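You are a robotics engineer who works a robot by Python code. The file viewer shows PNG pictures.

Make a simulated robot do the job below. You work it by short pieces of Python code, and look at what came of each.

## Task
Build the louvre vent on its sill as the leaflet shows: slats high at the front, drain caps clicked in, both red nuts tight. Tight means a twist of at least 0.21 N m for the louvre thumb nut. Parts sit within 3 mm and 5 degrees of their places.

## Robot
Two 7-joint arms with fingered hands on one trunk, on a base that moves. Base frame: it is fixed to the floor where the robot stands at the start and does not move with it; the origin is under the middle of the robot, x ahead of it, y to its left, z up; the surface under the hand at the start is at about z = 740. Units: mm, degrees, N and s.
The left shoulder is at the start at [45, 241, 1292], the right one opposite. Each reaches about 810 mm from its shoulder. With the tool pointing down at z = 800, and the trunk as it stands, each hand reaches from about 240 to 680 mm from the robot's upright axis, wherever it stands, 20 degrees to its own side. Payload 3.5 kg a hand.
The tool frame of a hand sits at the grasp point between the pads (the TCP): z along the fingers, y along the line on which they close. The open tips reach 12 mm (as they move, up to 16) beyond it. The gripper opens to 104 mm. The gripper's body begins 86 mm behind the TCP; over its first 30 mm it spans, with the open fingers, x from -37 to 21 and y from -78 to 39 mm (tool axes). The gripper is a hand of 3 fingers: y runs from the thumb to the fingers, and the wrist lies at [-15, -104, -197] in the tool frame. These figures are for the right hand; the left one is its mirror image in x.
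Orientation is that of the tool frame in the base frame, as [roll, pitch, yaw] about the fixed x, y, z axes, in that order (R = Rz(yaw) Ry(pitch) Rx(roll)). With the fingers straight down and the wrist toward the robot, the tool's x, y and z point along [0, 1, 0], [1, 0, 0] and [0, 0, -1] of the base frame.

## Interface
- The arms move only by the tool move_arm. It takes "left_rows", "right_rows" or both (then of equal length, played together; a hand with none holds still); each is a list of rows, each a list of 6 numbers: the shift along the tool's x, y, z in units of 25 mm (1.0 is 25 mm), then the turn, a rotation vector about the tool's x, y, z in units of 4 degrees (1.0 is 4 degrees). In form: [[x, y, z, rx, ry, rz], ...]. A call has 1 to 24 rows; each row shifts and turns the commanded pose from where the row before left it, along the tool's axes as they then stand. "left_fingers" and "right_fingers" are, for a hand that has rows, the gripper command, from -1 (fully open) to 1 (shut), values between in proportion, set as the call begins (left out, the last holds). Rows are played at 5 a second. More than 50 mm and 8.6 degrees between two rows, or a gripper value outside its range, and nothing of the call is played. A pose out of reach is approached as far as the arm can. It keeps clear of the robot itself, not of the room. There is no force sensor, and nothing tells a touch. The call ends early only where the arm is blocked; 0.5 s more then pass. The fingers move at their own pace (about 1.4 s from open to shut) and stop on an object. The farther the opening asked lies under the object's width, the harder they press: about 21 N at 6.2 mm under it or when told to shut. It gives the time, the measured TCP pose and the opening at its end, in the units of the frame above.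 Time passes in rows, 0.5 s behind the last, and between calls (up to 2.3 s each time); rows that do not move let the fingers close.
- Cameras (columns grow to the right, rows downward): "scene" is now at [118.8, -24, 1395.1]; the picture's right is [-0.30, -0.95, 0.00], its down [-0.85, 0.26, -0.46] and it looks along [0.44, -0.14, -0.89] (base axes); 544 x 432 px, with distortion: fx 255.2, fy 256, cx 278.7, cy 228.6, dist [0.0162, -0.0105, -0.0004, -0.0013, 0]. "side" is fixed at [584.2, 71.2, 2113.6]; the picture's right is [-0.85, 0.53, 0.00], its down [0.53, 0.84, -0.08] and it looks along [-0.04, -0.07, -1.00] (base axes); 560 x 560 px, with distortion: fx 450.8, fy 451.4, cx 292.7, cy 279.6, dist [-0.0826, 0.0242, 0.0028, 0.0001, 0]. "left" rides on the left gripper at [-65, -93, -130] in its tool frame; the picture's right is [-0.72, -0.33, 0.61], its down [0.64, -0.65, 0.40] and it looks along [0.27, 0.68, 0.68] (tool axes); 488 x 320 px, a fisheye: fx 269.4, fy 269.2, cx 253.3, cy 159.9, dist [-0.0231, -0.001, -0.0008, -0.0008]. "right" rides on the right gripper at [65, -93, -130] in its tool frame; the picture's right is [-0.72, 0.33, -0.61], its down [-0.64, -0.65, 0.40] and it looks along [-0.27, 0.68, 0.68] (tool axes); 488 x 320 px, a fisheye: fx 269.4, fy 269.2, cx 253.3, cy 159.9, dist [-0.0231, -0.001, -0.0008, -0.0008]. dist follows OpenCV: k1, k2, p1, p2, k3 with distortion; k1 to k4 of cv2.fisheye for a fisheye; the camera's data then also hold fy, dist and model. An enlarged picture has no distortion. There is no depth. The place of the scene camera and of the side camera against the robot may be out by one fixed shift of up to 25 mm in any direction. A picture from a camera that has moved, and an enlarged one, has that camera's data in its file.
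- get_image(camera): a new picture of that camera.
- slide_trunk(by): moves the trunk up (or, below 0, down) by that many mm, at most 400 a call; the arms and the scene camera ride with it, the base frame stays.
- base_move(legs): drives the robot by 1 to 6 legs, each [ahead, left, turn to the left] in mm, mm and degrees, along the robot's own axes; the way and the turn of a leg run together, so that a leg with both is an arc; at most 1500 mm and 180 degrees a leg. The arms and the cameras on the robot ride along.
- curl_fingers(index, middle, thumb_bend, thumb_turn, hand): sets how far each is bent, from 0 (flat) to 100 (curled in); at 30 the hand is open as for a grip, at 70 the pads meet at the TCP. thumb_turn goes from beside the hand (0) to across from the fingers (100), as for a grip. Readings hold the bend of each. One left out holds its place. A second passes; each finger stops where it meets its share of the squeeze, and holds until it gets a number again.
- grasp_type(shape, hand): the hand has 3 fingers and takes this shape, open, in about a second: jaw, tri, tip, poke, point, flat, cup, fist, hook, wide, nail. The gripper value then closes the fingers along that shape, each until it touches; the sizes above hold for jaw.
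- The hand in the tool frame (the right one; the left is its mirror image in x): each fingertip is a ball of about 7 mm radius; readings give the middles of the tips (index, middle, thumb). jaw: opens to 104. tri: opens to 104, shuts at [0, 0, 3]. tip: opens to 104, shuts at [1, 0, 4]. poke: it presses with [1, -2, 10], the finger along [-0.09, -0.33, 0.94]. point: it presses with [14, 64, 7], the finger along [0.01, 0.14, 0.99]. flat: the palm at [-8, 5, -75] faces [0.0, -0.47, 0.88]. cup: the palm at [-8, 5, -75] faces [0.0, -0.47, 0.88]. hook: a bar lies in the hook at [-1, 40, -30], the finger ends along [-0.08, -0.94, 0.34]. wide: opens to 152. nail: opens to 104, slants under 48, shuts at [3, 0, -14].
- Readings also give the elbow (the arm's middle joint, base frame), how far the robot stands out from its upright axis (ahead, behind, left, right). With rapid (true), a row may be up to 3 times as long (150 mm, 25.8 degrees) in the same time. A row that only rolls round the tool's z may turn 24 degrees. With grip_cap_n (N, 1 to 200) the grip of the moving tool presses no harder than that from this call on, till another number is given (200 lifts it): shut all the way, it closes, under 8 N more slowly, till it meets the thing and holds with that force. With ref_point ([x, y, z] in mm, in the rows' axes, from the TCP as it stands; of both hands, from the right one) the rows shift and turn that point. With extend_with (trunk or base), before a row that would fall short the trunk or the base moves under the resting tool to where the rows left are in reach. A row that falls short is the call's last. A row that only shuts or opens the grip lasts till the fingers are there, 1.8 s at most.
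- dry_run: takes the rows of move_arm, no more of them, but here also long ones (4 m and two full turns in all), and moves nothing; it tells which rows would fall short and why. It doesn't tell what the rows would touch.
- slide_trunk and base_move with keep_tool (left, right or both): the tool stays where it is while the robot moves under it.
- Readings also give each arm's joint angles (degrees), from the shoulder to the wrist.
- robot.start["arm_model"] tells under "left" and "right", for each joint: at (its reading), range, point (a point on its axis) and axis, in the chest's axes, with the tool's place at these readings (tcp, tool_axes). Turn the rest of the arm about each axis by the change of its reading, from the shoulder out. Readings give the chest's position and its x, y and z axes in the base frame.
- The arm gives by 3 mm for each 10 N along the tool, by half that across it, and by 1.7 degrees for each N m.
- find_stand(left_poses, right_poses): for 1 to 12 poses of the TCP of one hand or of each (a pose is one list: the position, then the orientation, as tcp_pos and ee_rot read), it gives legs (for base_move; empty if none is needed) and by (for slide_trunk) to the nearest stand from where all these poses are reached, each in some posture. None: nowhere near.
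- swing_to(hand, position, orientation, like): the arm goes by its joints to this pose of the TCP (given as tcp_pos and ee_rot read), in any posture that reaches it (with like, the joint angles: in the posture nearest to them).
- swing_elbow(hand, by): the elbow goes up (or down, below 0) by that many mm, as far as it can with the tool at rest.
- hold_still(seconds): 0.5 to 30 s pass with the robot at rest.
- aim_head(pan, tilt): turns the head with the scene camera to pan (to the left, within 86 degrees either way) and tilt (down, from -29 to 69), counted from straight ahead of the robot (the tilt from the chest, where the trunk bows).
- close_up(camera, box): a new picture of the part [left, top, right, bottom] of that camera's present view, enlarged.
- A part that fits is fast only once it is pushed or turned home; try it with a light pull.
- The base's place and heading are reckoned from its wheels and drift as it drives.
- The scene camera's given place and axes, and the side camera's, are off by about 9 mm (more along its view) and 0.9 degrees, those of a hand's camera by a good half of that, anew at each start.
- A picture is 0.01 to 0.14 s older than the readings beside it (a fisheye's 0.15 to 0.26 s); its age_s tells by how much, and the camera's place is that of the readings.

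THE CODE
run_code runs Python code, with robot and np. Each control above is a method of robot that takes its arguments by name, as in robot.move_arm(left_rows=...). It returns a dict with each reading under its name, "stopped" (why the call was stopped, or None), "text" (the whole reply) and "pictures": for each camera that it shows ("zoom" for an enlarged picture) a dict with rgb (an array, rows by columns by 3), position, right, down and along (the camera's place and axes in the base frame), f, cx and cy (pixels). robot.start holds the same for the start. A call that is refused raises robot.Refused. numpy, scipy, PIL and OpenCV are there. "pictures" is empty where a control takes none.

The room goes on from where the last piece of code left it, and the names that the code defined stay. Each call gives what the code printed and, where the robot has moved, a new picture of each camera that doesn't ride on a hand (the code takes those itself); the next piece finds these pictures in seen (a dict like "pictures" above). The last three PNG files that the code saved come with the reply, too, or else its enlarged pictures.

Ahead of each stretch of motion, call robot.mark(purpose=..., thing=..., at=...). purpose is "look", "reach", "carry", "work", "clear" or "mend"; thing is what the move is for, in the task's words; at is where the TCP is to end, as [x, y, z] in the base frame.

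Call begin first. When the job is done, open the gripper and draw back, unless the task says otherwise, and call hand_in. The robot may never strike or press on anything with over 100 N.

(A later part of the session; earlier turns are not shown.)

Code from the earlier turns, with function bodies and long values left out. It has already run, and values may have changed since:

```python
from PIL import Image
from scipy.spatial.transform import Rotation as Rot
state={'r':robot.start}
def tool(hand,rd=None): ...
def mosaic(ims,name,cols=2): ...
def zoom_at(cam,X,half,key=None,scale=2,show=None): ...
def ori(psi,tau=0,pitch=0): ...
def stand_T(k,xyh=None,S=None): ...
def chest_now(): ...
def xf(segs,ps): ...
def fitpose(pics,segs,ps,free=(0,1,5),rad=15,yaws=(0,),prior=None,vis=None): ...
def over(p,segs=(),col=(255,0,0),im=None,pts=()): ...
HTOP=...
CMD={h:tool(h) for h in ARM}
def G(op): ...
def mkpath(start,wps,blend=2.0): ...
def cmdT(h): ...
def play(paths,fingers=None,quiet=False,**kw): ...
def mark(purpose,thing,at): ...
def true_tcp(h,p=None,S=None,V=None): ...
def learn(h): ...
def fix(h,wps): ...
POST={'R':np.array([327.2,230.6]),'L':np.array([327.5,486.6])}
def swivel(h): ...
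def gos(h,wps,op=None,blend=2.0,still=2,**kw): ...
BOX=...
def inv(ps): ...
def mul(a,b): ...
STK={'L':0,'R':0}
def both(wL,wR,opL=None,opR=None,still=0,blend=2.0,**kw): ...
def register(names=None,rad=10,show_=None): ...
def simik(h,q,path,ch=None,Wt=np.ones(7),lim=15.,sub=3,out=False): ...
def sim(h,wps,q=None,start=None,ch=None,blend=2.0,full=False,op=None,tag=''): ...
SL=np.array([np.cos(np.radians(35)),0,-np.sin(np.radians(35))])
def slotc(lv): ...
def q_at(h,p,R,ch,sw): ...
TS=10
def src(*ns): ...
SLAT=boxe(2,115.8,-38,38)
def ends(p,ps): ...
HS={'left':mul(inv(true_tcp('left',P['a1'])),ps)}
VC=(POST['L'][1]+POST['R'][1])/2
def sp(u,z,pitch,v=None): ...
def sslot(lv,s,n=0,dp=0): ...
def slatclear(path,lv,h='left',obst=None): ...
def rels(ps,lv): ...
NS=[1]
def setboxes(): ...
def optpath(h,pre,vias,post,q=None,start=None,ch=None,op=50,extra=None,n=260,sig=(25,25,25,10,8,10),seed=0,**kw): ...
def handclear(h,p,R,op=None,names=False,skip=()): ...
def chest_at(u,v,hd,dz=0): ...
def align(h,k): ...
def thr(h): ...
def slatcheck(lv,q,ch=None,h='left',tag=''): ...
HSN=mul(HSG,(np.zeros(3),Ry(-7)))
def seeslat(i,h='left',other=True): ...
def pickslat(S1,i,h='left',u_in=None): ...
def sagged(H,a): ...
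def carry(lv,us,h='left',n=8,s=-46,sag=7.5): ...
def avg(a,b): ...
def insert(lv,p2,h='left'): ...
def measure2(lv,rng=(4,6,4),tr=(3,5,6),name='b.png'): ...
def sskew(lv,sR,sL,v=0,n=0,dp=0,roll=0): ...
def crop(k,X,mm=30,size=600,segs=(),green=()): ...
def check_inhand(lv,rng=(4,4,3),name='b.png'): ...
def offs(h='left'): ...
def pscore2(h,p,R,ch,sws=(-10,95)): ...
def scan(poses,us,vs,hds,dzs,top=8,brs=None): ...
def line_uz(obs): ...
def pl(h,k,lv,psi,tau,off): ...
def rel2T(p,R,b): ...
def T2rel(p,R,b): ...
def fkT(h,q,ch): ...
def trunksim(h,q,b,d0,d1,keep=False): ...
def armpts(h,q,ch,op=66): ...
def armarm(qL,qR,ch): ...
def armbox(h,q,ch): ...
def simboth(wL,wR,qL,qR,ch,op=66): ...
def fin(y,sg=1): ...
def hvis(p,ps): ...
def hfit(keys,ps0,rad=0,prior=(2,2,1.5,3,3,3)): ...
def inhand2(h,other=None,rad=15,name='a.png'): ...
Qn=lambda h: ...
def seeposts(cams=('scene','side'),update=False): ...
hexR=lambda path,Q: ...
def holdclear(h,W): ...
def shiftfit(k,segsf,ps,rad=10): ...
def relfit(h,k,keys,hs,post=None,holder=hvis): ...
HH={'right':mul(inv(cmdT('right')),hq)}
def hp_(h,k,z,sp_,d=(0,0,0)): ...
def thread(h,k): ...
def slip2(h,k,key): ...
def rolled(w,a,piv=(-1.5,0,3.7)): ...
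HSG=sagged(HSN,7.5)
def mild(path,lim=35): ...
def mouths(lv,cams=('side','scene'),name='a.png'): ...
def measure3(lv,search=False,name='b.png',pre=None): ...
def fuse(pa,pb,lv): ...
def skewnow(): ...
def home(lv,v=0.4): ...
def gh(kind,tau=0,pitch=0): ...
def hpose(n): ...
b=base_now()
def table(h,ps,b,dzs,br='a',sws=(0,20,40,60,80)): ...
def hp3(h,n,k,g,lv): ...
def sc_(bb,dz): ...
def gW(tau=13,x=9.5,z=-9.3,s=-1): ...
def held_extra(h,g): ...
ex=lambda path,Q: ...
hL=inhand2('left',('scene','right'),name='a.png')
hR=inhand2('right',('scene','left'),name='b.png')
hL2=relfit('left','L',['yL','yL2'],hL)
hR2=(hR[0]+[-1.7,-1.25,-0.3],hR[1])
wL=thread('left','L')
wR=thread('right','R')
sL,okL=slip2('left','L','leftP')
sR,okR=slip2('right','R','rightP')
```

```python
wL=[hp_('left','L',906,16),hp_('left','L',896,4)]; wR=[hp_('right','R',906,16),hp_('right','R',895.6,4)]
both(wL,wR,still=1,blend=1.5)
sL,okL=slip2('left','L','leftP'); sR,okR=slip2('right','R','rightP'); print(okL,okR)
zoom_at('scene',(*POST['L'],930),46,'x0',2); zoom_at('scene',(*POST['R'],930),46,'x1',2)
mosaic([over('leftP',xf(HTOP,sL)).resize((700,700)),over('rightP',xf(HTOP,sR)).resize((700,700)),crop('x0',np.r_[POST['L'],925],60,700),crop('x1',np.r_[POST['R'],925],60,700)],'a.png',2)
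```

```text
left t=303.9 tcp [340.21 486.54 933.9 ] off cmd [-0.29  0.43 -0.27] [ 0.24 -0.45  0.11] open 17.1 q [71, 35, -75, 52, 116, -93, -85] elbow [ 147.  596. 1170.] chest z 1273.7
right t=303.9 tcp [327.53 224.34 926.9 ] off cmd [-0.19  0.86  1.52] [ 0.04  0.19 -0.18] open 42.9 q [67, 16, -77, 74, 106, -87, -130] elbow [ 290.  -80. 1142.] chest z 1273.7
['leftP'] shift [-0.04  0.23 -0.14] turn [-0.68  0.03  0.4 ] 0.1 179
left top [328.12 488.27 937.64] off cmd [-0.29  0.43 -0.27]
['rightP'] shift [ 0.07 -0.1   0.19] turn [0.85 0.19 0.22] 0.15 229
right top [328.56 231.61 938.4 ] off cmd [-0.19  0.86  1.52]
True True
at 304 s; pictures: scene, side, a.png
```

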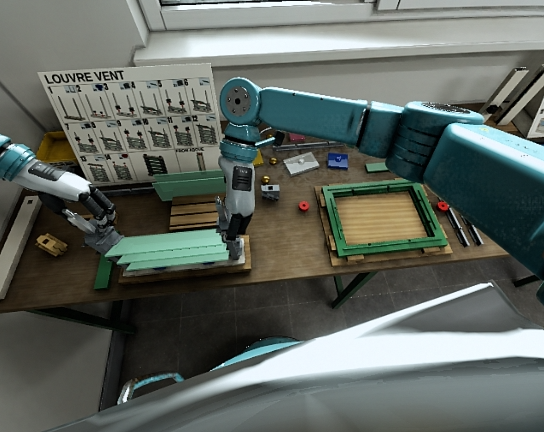

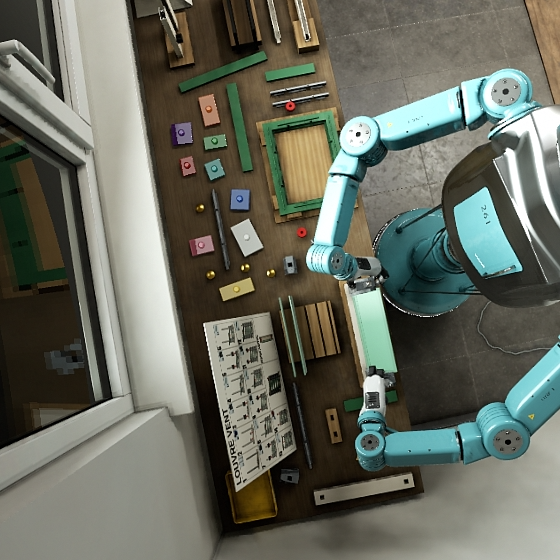

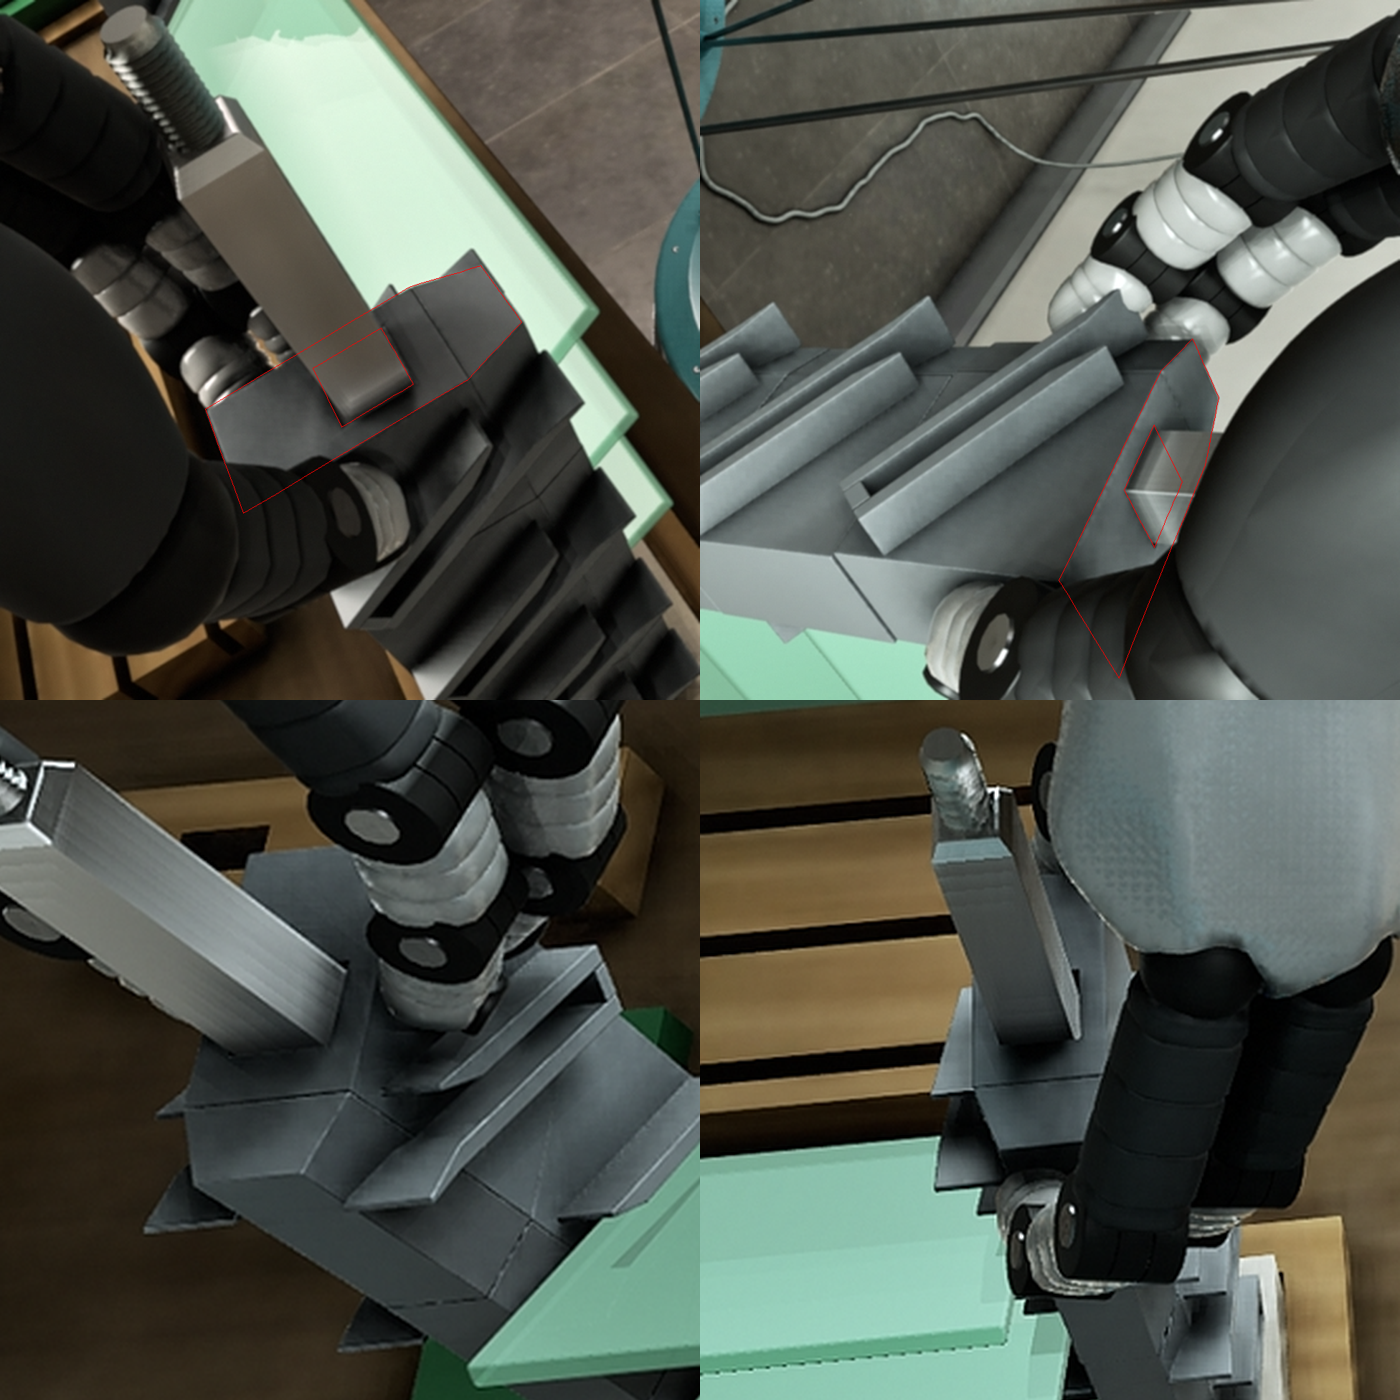

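```python
STK.update(L=4,R=4); setboxes(); ch=chest_now()
qL=np.array(state['r']['left_joint angles']); qR=np.array(state['r']['right_joint angles']); cL=cmdT('left'); cR=cmdT('right')
oL=(cL[0]+[48,0,14],cL[1]); oR=(cR[0]+[0,-58,25],cR[1])
qL1=simik('left',qL,mkpath(cL,[(*oL,20)])); qR1=simik('right',qR,mkpath(cR,[(*oR,20)]))
print(handclear('left',*oL,40,True),handclear('right',*oR,66,True))
gR5=gW(15,11.3,-8.3,1); pkR=mul(hpose('H3'),gR5); preR=(pkR[0]+[0,0,52],pkR[1]); table('right',pkR,b,(-20,),sws=(0,20,40,60))
us=526.3; preL=(np.array([us-2,329,852.]),ori(0,TS))
exs=lambda path,Q: 22-max(0,Q[-1][0][2]+68)*0.9
WL,qeL=optpath('left',[],[(455,440,965,-45,-10,5),(510,350,905,-8,8,-8)],[(*preL,30)],q=qL1,start=oL,ch=ch,op=30,extra=exs,n=300)
WR,qeR=optpath('right',[],[(400,130,975,115,40,15),(480,110,900,40,10,10)],[(*preR,30)],q=qR1,start=oR,ch=ch,op=60,extra=lambda p,Q:22-2*mild(p,50),n=300)
simboth(WL,WR,qL1,qR1,ch,op=50); slatcheck(4,qeL,ch)
```

```text
{'stackL': 22} {}
-20 504 [22, -4, -4, 72, -2, -50, 23] m19 p143 | [25, 7, -21, 72, 4, -50, 39] m30 p145 | [31, 17, -39, 72, 10, -48, 55] m40 p145 | [40, 25, -59, 72, 15, -46, 71] m48 p145
left score 12.7 {'m': 14, 'q6': 41, 'post': 38, 'torso': 234, 'wall': 263, 'hand': 16, 'err': 0, 'rows': 14, 'jump': 22, 'extra': 22} vias [[402, 394, 955, -82, 11, -8], [515, 369, 882, -18, 7, -4]] q [63, 15, -77, 57, 44, -41, 45] 299
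right score 7.2 {'m': 26, 'q6': 38, 'post': 150, 'torso': 243, 'wall': 960, 'hand': 25, 'err': 0, 'rows': 25, 'jump': 13, 'extra': 72} vias [[372, 137, 925, 126, 12, 10], [463, 126, 860, 57, -3, 1]] q [43, 29, -60, 82, 19, -54, 73] 242
 left 14 rows; margin 16 (j6) min|q6| 42 err 0.0 {'stackL': 13, 'leaflet': 17, 'slats': 16} q [63, 15, -77, 57, 44, -42, 44] elbow [ 178.  498. 1119.]
 right 25 rows; margin 26 (j6) min|q6| 38 err 0.0 {'stackR': 27} q [43, 29, -60, 82, 19, -54, 72] elbow [ 221. -160. 1065.]
  arm-arm [233, 184, 188, 201, 185, 144, 100, 106, 121, 143, 132, 111, 102] end 102 {}
 left 18 rows; margin 5 (j4) min|q6| 38 err 0.0 {'slats': -5, 'armL': 27} q [15, 50, -74, 113, -96, -58, 128] elbow [ -58.  624. 1063.]
at 304 s; pictures: none, as the robot has not moved
```

```python
best=[]
for sd,v in enumerate(([(440,440,975,-65,0,0),(505,360,915,-15,8,-6)],[(450,420,960,-55,8,-5)],[(430,450,990,-70,5,0),(500,350,930,-25,15,-5)])):
    W,qe=optpath('left',[],v,[(preL[0]+[-4,3,22],preL[1]),(*preL,30)],q=qL1,start=oL,ch=ch,op=30,extra=exs,n=350,seed=sd+1); best.append((W,qe))
    sim('left',W,q=qL1,start=oL,op=30)
HS['left']=HSN
for dz in (-20,0,20,40):
    ch2=chest_at(*b,dz); state['skip']=['louvre','slats']
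    W=carry(4,us); q_=q_at('left',W[0][0],W[0][1],ch2,68)
    if q_ is not None: sim('left',W[1:],q=q_,ch=ch2,op=2,tag=str(dz))
state['skip']=[]
```

```text
left score 13.5 {'m': 14, 'q6': 41, 'post': 36, 'torso': 233, 'wall': 246, 'hand': 16, 'err': 0, 'rows': 16, 'jump': 23, 'extra': 22} vias [[417, 386, 981, -81, 5, -5], [499, 382, 910, -14, 19, 2]] q [62, 14, -76, 57, 44, -42, 44] 345
 left 16 rows; margin 14 (j6) min|q6| 41 err 0.0 {'stackL': 28, 'slats': 16, 'leaflet': 27} q [62, 14, -75, 57, 44, -42, 44] elbow [ 177.  497. 1118.]
left score 12.8 {'m': 15, 'q6': 44, 'post': 37, 'torso': 227, 'wall': 249, 'hand': 16, 'err': 0, 'rows': 15, 'jump': 23, 'extra': 22} vias [[389, 357, 899, -73, 5, -10]] q [60, 14, -70, 57, 41, -44, 41] 316
 left 15 rows; margin 15 (j6) min|q6| 44 err 0.0 {'stackL': 23, 'louvre': 22, 'slats': 16, 'leaflet': 27} q [60, 14, -70, 57, 41, -44, 41] elbow [ 173.  493. 1109.]
left score 12.7 {'m': 15, 'q6': 39, 'post': 35, 'torso': 239, 'wall': 244, 'hand': 16, 'err': 0, 'rows': 17, 'jump': 22, 'extra': 22} vias [[386, 426, 932, -89, 7, 3], [493, 307, 881, -6, 26, -10]] q [66, 15, -84, 57, 47, -39, 48] 212
 left 17 rows; margin 15 (j6) min|q6| 39 err 0.0 {'stackL': 23, 'postL': 27, 'slats': 16, 'leaflet': 27} q [66, 15, -83, 57, 47, -39, 48] elbow [ 184.  501. 1131.]
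-20 left 16 rows; margin 5 (j4) min|q6| 46 err 0.0 {} q [-5, 56, -59, 128, -101, -53, 121] elbow [-121.  634. 1081.]
0 left 16 rows; margin 9 (j4) min|q6| 42 err 0.0 {} q [-8, 52, -56, 123, -105, -51, 126] elbow [-133.  621. 1090.]
20 left 16 rows; margin 13 (j4) min|q6| 38 err 0.0 {} q [-10, 49, -53, 118, -110, -49, 130] elbow [-143.  607. 1099.]
40 left 16 rows; margin 17 (j4) min|q6| 32 err 0.0 {} q [-13, 45, -49, 113, -115, -48, 136] elbow [-153.  591. 1108.]
at 304 s; pictures: none, as the robot has not moved
```

```python
def carry2(lv,us,h='left',n=8,s=-46,sag=7.5):
    zt=769.4+42*lv; H=HS[h]; T_=lambda ps,a,v:(*mul(ps,inv(sagged(H,a))),v)
    return [T_(sp(us-14,zt-25,8,VC-8),0,35),T_(sp(420,zt+45,35),sag*0.65,26),T_(sp(335,zt+46,55),sag,20),T_(sslot(lv,s-6,n+10),sag,22),T_(sslot(lv,s,n),sag,14)]
state['skip']=['slats']; NS[0]=3; setboxes()
W=carry2(4,us); q_=simik('left',best[1][1],mkpath(preL,[((us,329.7,809),ori(0,TS)),((us,329.7,850),ori(0,TS))])); sim('left',W,q=q_,op=2,full=True); state['skip']=[]
```

```text
[525. 332. 858.] [ 60.  15. -70.  59.  41. -44.  41.] [ 172.  499. 1110.] {}
[521. 337. 882.] [ 60.  19. -70.  67.  39. -45.  44.] [ 163.  521. 1113.] {}
[515. 344. 914.] [ 60.  25. -69.  77.  37. -47.  46.] [ 153.  546. 1118.] {}
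[504. 349. 940.] [ 58.  29. -67.  86.  32. -47.  50.] [ 137.  568. 1118.] {}
[486. 352. 956.] [ 54.  34. -65.  96.  23. -47.  55.] [ 114.  586. 1110.] {}
[465. 354. 969.] [ 48.  38. -63. 105.  12. -47.  60.] [  87.  599. 1098.] {}
[444. 355. 982.] [ 42.  41. -60. 112.   2. -46.  65.] [  60.  609. 1087.] {}
[423. 357. 995.] [ 35.  43. -56. 118. -10. -44.  69.] [  32.  614. 1077.] {}
[ 403.  358. 1004.] [ 27.  45. -53. 122. -22. -42.  74.] [   3.  616. 1067.] {}
[ 383.  358. 1005.] [ 19.  45. -50. 125. -34. -39.  79.] [ -26.  613. 1056.] {}
[ 364.  358. 1004.] [ 11.  44. -46. 126. -47. -35.  85.] [ -55.  605. 1045.] {}
[ 345.  358. 1003.] [  3.  43. -41. 126. -63. -31.  94.] [ -86.  594. 1036.] {}
[ 326.  358. 1002.] [ -4.  41. -38. 125. -82. -29. 107.] [-113.  583. 1032.] {}
[ 307.  358. 1001.] [ -8.  43. -39. 125. -94. -32. 117.] [-127.  587. 1038.] {}
[ 286.  358. 1001.] [-11.  45. -40. 127. -99. -35. 120.] [-140.  594. 1047.] {}
[ 265.  358. 1001.] [ -14.   47.  -41.  129. -102.  -38.  121.] [-152.  600. 1058.] {}
[248. 358. 998.] [ -17.   49.  -42.  129. -105.  -41.  123.] [-161.  605. 1066.] {}
[241. 358. 992.] [ -18.   49.  -43.  129. -107.  -42.  124.] [-164.  606. 1068.] {}
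[240. 358. 989.] [ -17.   49.  -43.  128. -107.  -42.  125.] [-163.  605. 1067.] {}
 left 19 rows; margin 15 (j4) min|q6| 29 err 0.0 {} q [-17, 49, -43, 128, -107, -42, 125] elbow [-163.  605. 1067.]
at 304 s; pictures: none, as the robot has not moved
```

```python
WL=best[0][0]; simboth(WL,WR,qL1,qR1,ch,op=45)
mark('clear','holder',oL[0])
play({'left':[cL]*2+mkpath(cL,[(*oL,20)],1.0),'right':[cR]*2+mkpath(cR,[(*oR,22)],1.0)},{'left':G(38),'right':G(66)})
mark('reach','slat',preL[0])
both(WL,WR,16,40,still=0); state['op']=16
slatcheck(4,np.array(state['r']['left_joint angles'])); print(swivel('left'))
MO=mouths(4)
```

```text
left 16 rows; margin 16 (j6) min|q6| 41 err 0.0 {'stackL': 15, 'leaflet': 19, 'slats': 16} q [62, 14, -75, 57, 43, -42, 44] elbow [ 177.  497. 1117.]
 right 25 rows; margin 26 (j6) min|q6| 38 err 0.0 {'stackR': 28} q [43, 29, -60, 82, 19, -54, 72] elbow [ 221. -160. 1065.]
  arm-arm [234, 194, 187, 193, 199, 202, 166, 111, 121, 143, 132, 111, 102] end 102 {}
left t=306.7 tcp [383.72 487.52 945.9 ] off cmd [-4.79  1.41 -2.27] [-0.13 -0.33  0.13] open 37.0 q [78, 16, -76, 14, 113, -103, -100] elbow [ 207.  510. 1193.] chest z 1273.7
right t=306.7 tcp [326.32 164.43 949.5 ] off cmd [-1.41 -1.05 -0.88] [ 0.07 -0.08 -0.1 ] open 67.2 q [67, 27, -74, 86, 108, -90, -128] elbow [ 287. -136. 1148.] chest z 1273.7
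left t=312.7 tcp [520.83 329.29 848.2 ] off cmd [-3.47  0.29 -3.8 ] [ 0.1  -0.3   0.13] open 17.1 q [68, 16, -89, 59, 48, -38, 53] elbow [ 187.  506. 1137.] chest z 1273.5
right t=312.7 tcp [508.09 106.99 829.1 ] off cmd [-1.33 -0.79  0.11] [-0.   -0.   -0.39] open 39.4 q [42, 29, -59, 83, 18, -55, 72] elbow [ 220. -163. 1063.] chest z 1273.5
 left 18 rows; margin 5 (j4) min|q6| 34 err 0.0 {'slats': -5} q [28, 51, -90, 113, -91, -67, 127] elbow [ -23.  633. 1078.]
88.0
R side off [0.39 0.02] yaw 0.2 taper end v -116.9 0.17 58
R scene off [ 0.58 -0.31] yaw 0.2 taper end v -117.3 0.14 53
L side off [1.17 1.16] yaw -3.0 taper end v 118.9 0.23 29
L scene off [ 0.13 -0.  ] yaw -0.1 taper end v 116.9 0.14 60
at 313 s; pictures: scene, side, a.png
```

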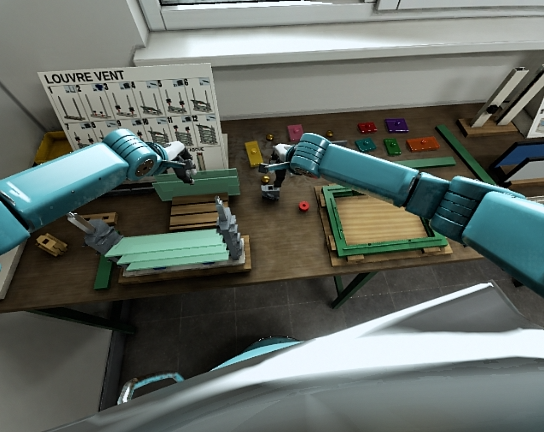

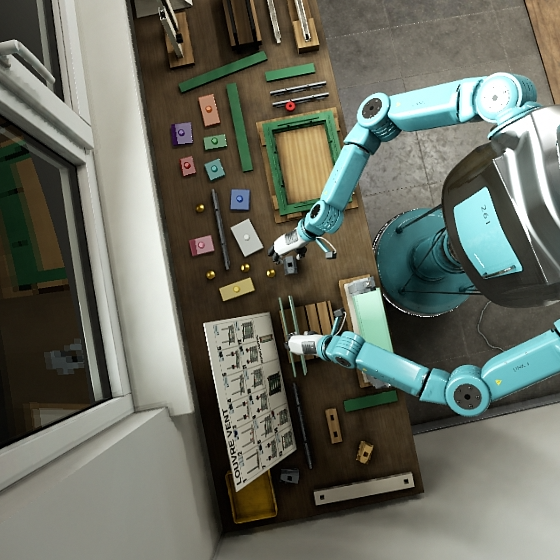

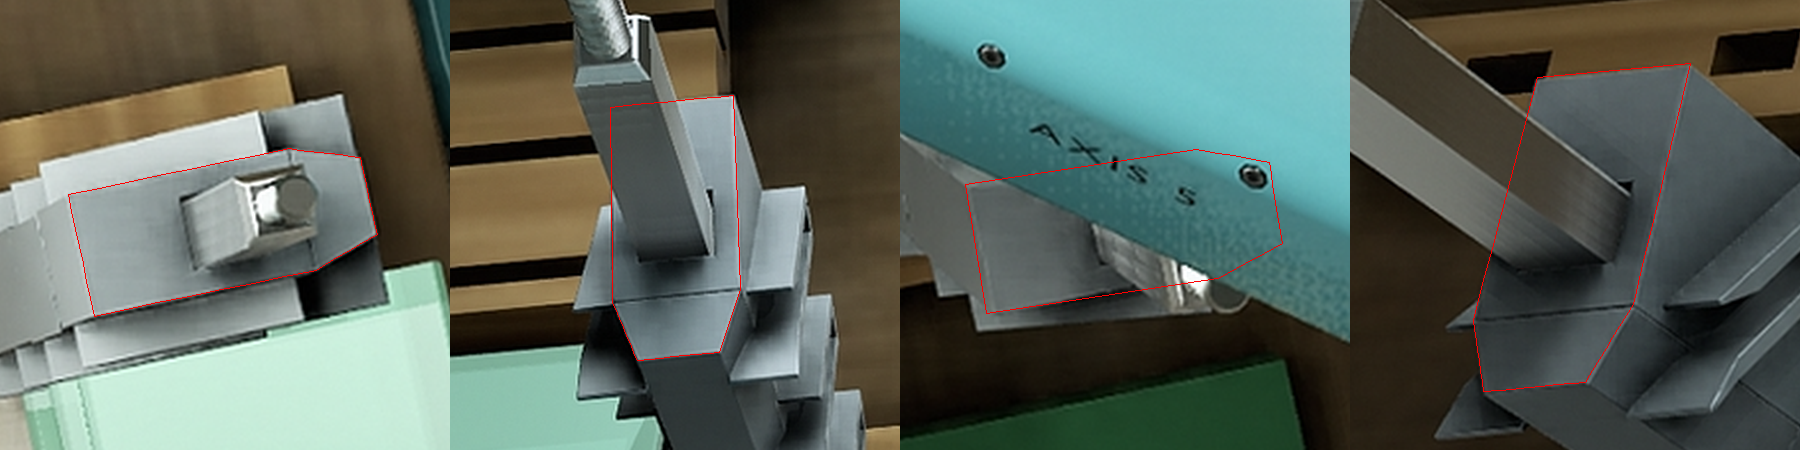

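```python
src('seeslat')
Rz,o=stand_T(state['stand']); t_=tool('left'); CMD['left']=(t_[0]+Rz.T@np.array([0.5,-0.3,0.4]),CMD['left'][1])
S1=seeslat(4,other=False)
```

```text
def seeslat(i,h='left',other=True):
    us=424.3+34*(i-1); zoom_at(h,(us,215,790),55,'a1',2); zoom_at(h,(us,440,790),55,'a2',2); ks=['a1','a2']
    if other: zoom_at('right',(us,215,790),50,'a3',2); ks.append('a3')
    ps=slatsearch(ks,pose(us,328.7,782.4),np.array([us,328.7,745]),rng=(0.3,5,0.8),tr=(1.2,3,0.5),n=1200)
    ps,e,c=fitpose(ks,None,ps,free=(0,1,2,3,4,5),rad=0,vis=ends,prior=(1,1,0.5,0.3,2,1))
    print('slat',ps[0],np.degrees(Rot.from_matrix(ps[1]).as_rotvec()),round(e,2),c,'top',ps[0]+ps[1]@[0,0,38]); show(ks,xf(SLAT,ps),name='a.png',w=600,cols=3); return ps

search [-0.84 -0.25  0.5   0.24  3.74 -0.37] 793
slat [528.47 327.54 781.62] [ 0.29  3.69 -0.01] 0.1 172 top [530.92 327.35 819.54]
at 313 s; pictures: a.png
```

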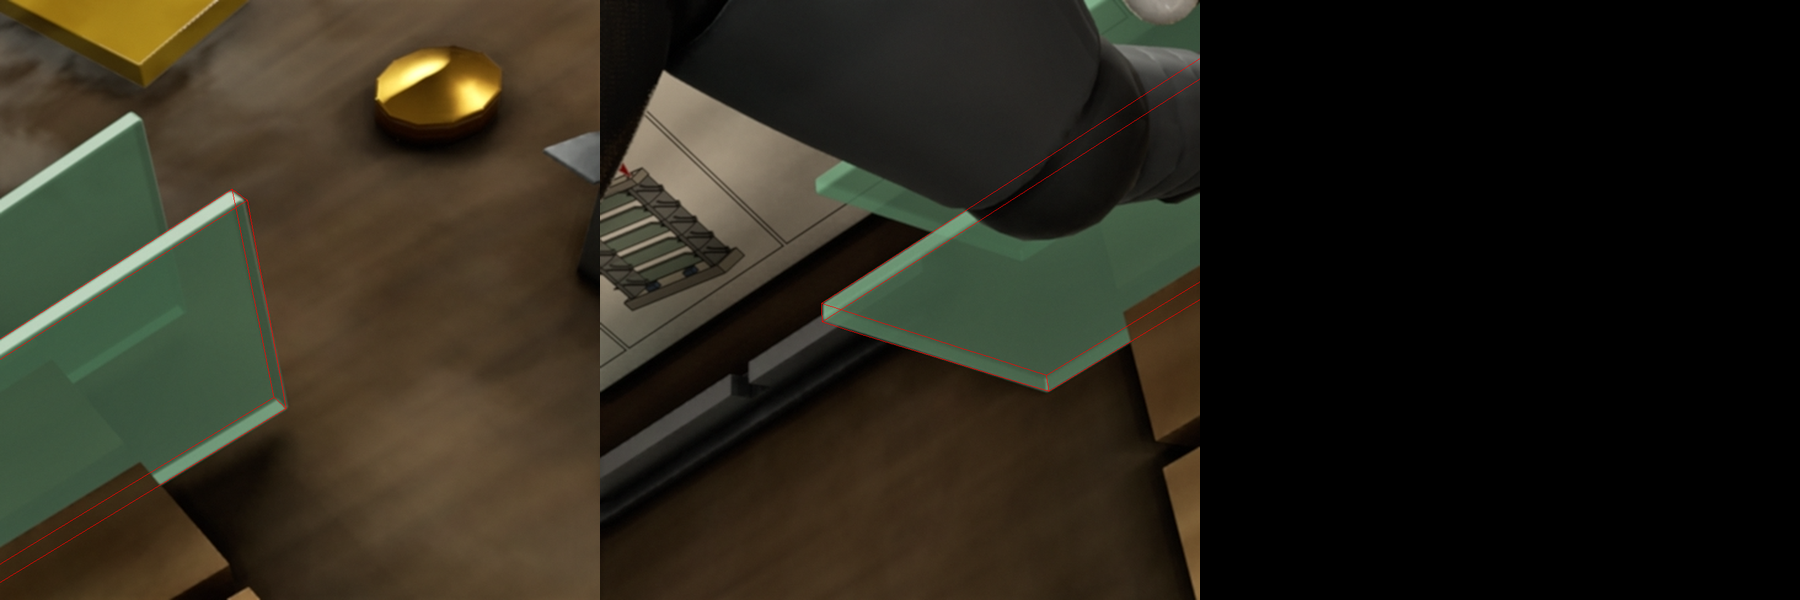

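```python
learn('left')
state['skip']=['slats']; HS['left']=HSN
q_=simik('left',state['r']['left_joint angles'],mkpath(cmdT('left'),[((us,329.7,809),ori(0,TS)),((us,329.7,850),ori(0,TS))])); print(q_.round()); sim('left',carry2(4,us)+[tuple(mul(sslot(4,25),inv(HSG)))],q=q_,op=2); state['skip']=[]
mark('reach','slat',(us,328.3,809))
pickslat(S1,4,u_in=(S1[0]+S1[1]@[0,0,38])[0]-3.2)
```

```text
left true-cmd [-1.09  0.84 -0.19] [ 0.14 -0.24  0.14]
[ 68.  15. -89.  56.  50. -37.  50.]
 left 20 rows; margin 15 (j4) min|q6| 37 err 0.0 {'louvre': 16} q [17, 51, -77, 113, -96, -59, 128] elbow [ -53.  626. 1065.]
[[-6.1, 15.1, 3.9], [10.4, 13.1, 3.6], [-0.5, -15.7, 2.4]]
left t=316.2 tcp [527.39 328.32 812.9 ] off cmd [0.   0.82 3.71] [-0.25 -0.44  0.45] open 0.8 q [66, 10, -91, 45, 54, -30, 47] elbow [ 194.  477. 1124.] chest z 1273.6
[[-7.7, 4.9, 4.1], [11.1, 5.6, 3.3], [-1.2, -8.3, 4.3]]
left t=317.7 tcp [527.08 327.99 851.  ] off cmd [-0.3   0.5   1.81] [-0.25 -0.34  0.43] open 0.4 q [69, 15, -90, 56, 51, -36, 51] elbow [ 191.  502. 1140.] chest z 1273.6
[[-7.7, 3.8, 4.0], [10.9, 7.4, 3.3], [-0.5, -8.2, 2.0]]
search [ 0.39  0.56 -1.58 -0.68  0.91 -9.78] 840
in hand [ -2.47   0.37 -31.2 ] [ 0.25  2.22 -5.77] 0.09 187
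at 318 s; pictures: scene, side, b.png
```

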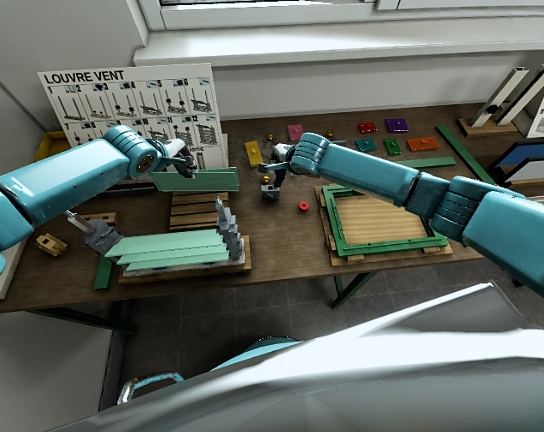

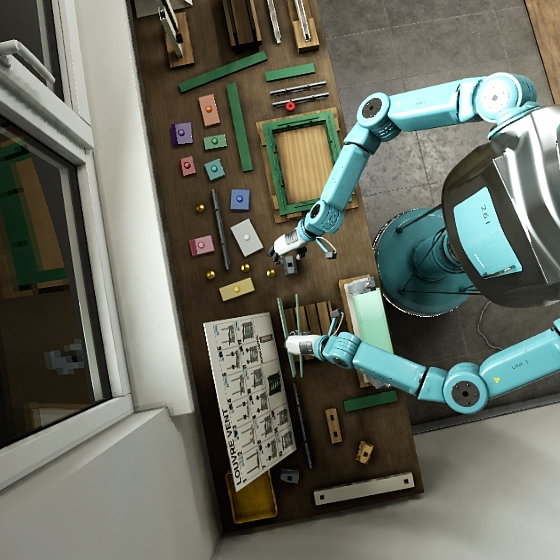

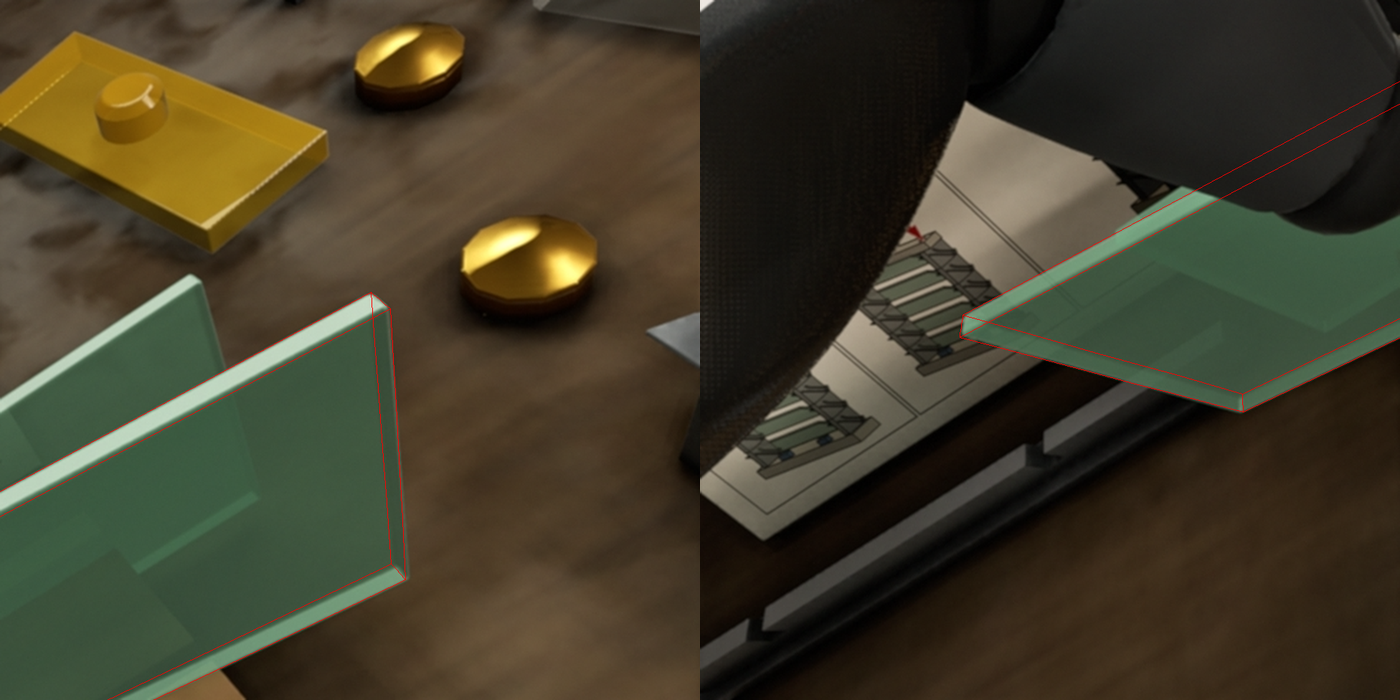

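```python
print(inv(HSN)[0],inv(HSG)[0],inv(HS['left'])[0])
NS[0]=3; BOX['slats']=((558,211,739),(566,446,821))
W=carry2(4,us); state['skip']=['slats']; sim('left',fix('left',W),op=2); state['skip']=[]; slatclear(mkpath(true_tcp('left'),W),4)
mark('carry','slat',W[-1][0])
gos('left',fix('left',W),still=2); print(state['r']['left_fingertips'])
HS['left']=sagged(HS['left'],7.5)
register(['bFR','sgNR','bNR','sgNL','Ht','rN','H10'])
pa,pb,t0=measure3(4,search=True)
```

```text
[ 2.12 -0.57 28.4 ] [ 1.68 -0.57 28.36] [ 1.28 -0.05 31.27]
 left 19 rows; margin 15 (j4) min|q6| 37 err 0.0 {} q [21, 56, -91, 127, -92, -75, 123] elbow [ -54.  644. 1087.]
{'postR': 4.0, 'postL': 4.0, 'holdR': 17.4, 'holdL': 17.4, 'slats': 22.4}
left t=322.1 tcp [238.31 358.08 991.1 ] off cmd [-0.42  0.12  1.18] [ 0.17 -0.35  0.15] open 0.6 q [21, 56, -91, 127, -93, -76, 123] elbow [ -54.  643. 1086.] chest z 1273.3
[[-7.3, 4.0, 3.8], [9.9, 6.4, 3.5], [-0.1, -8.0, 4.1]]
scene {'bFR': ([-0.2, 0.0], np.float64(17.2), 'ok'), 'sgNR': ([9.1, -0.2], np.float64(1.3), 'BAD'), 'bNR': ([0.2, 0.1], np.float64(16.6), 'ok')}
scene {'sgNL': ([3.6, 1.2], np.float64(0.5), 'BAD'), 'Ht': ([0.0, -0.9], np.float64(10.8), 'ok'), 'H10': ([-0.4, 0.2], np.float64(5.7), 'BAD')}
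stand 5 [-0.02  1.17  0.29]
('scene', 322.1) [-0.    0.    0.24  0.03 -0.05  0.  ]
rms 0.17 []
base [-72.91 158.54  10.14]
search [ 0.06  0.34 -1.34 -0.5  -3.09  0.  ] 840
in hand [ 1.77 -0.89 -0.95] [-0.1  -3.44  0.45] 0.09 172
leading corners (s,n,v): right -45.1 13.0 -1.9  left -45.1 10.9 -1.9  turn (about normal, length, slot) [ 0.01 -3.47  0.51]
search [1.56 0.19 2.27 0.68 1.05 0.69] 1421
side+scene 0.22 267 leading corners (s,n,v): right -48.0 15.3 -1.4  left -46.0 9.0 -1.5  turn (about normal, length, slot) [-0.46 -1.91  1.57]
at 322 s; pictures: scene, side, b.png
```

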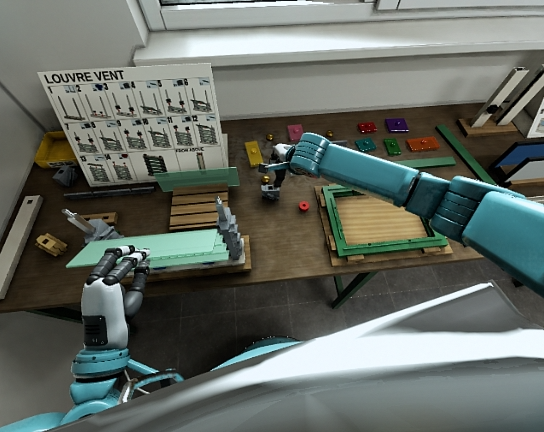

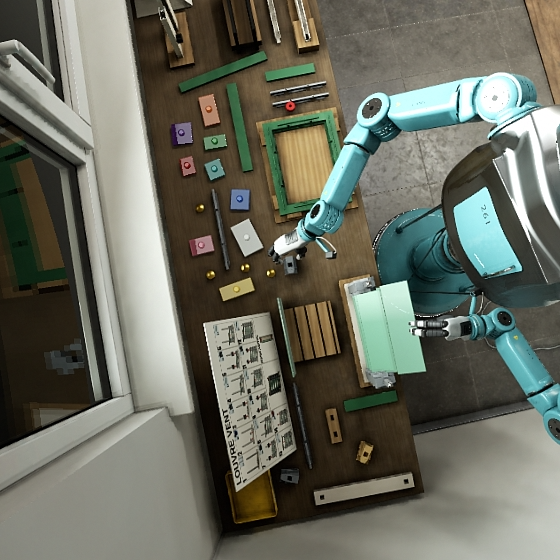

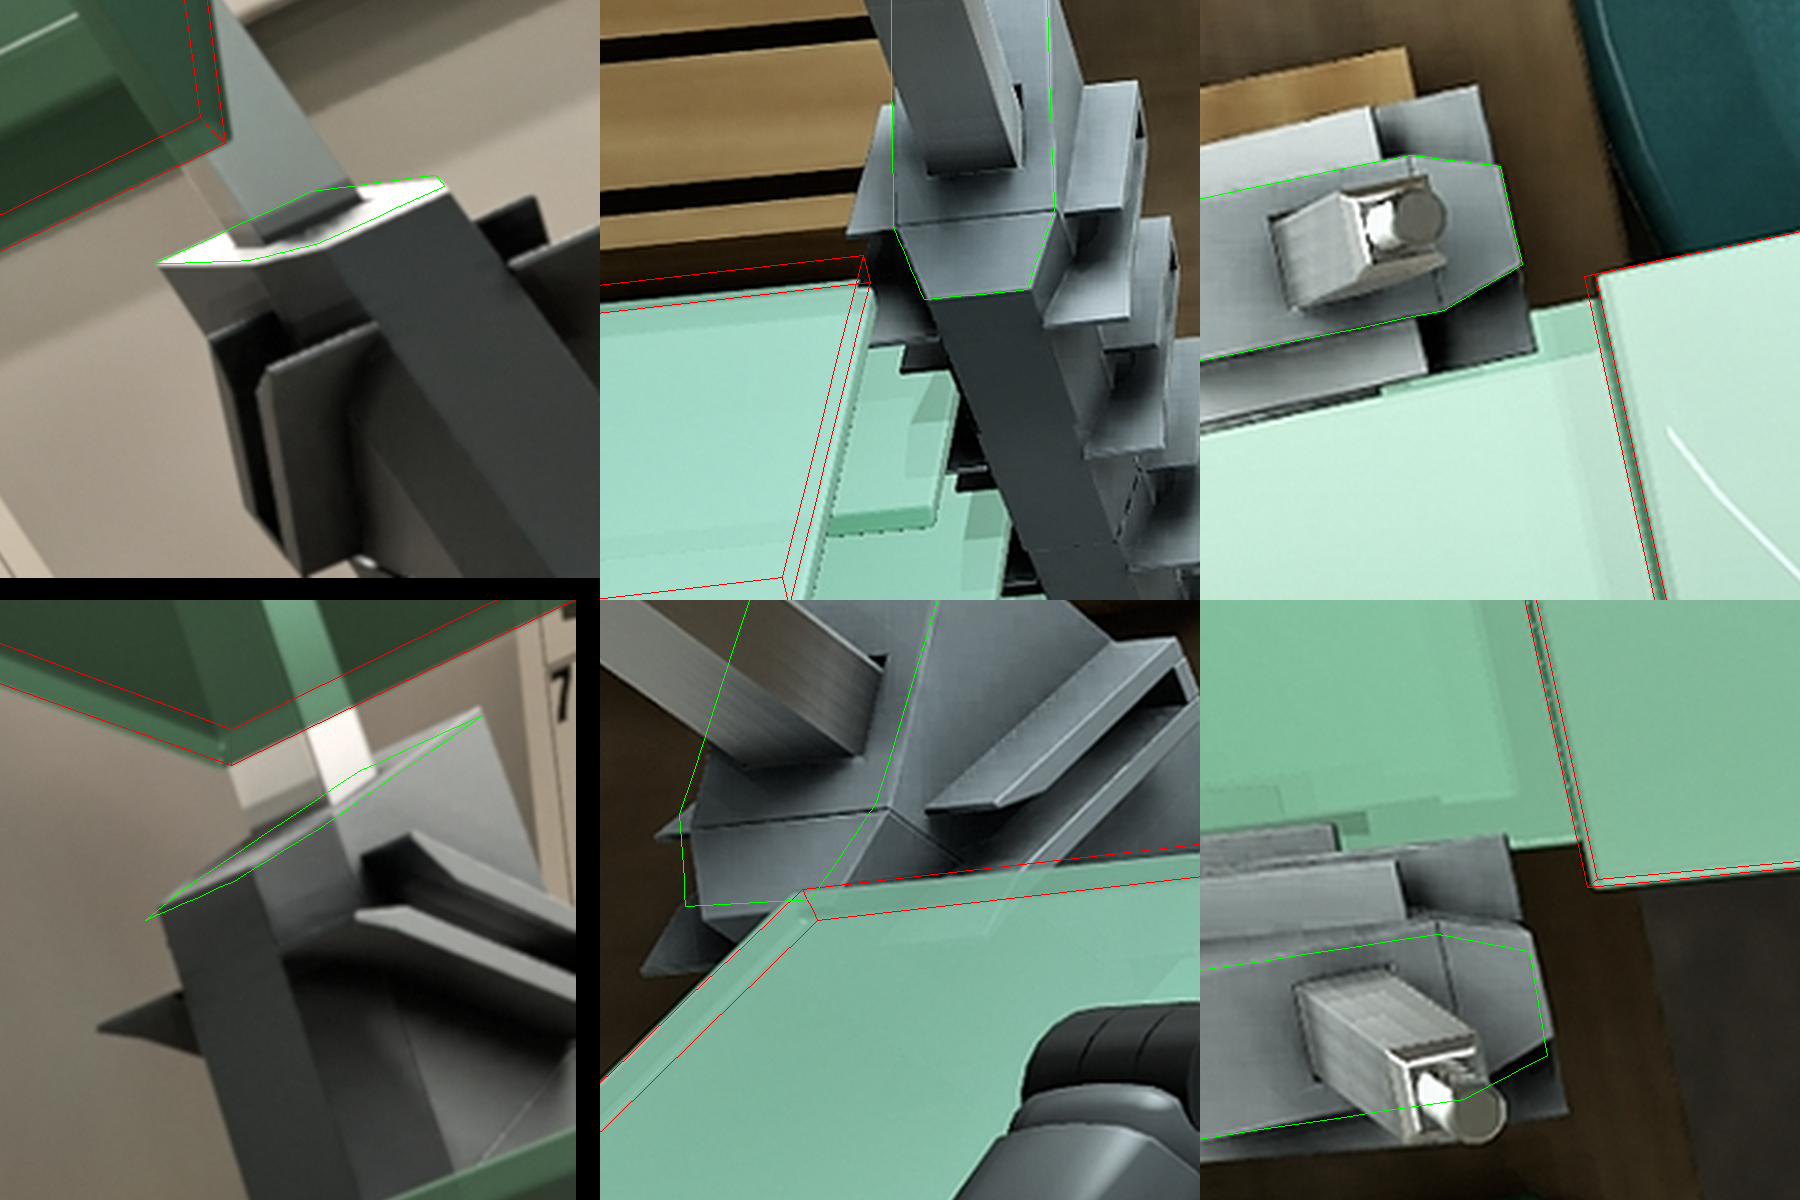

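```python
MO=mouths(4,name='c.png')
def refit(pa,lv,name='b.png'):
    K=['a3','a6','a4','a5']; pb,e,c=fitpose(K,None,pa,free=(0,1,2,3,4,5),rad=0,vis=ends,prior=(1.5,1.5,1.5,0.6,0.6,0.6)); print('side+scene',round(e,2),c,end=' '); rels(pb,lv)
    X=[slotc(lv)+SL*-28+[0,s*117,0] for s in(-1,1)]
    mosaic([crop(k,X[i],42,600,segs=xf(SLAT,q),green=xf(HTOP[:6],MO['RL'[i],'side'])) for k,i,q in (('a1',0,pa),('a4',0,pb),('a3',0,pb),('a2',1,pa),('a5',1,pb),('a6',1,pb))],name,3); return pb
pb=refit(pa,4)
```

```text
R side off [0.39 0.  ] yaw 0.2 taper end v -117.0 0.15 59
R scene off [ 0.51 -0.4 ] yaw 0.3 taper end v -117.4 0.16 56
L side off [-0.05  0.44] yaw 1.0 taper end v 117.1 0.31 52
L scene off [-0.2   0.26] yaw 0.0 taper end v 117.2 0.25 60
side+scene 0.11 269 leading corners (s,n,v): right -46.4 11.2 -1.4  left -45.3 9.5 -1.4  turn (about normal, length, slot) [-0.27 -2.46  0.43]
at 322 s; pictures: c.png, b.png
```

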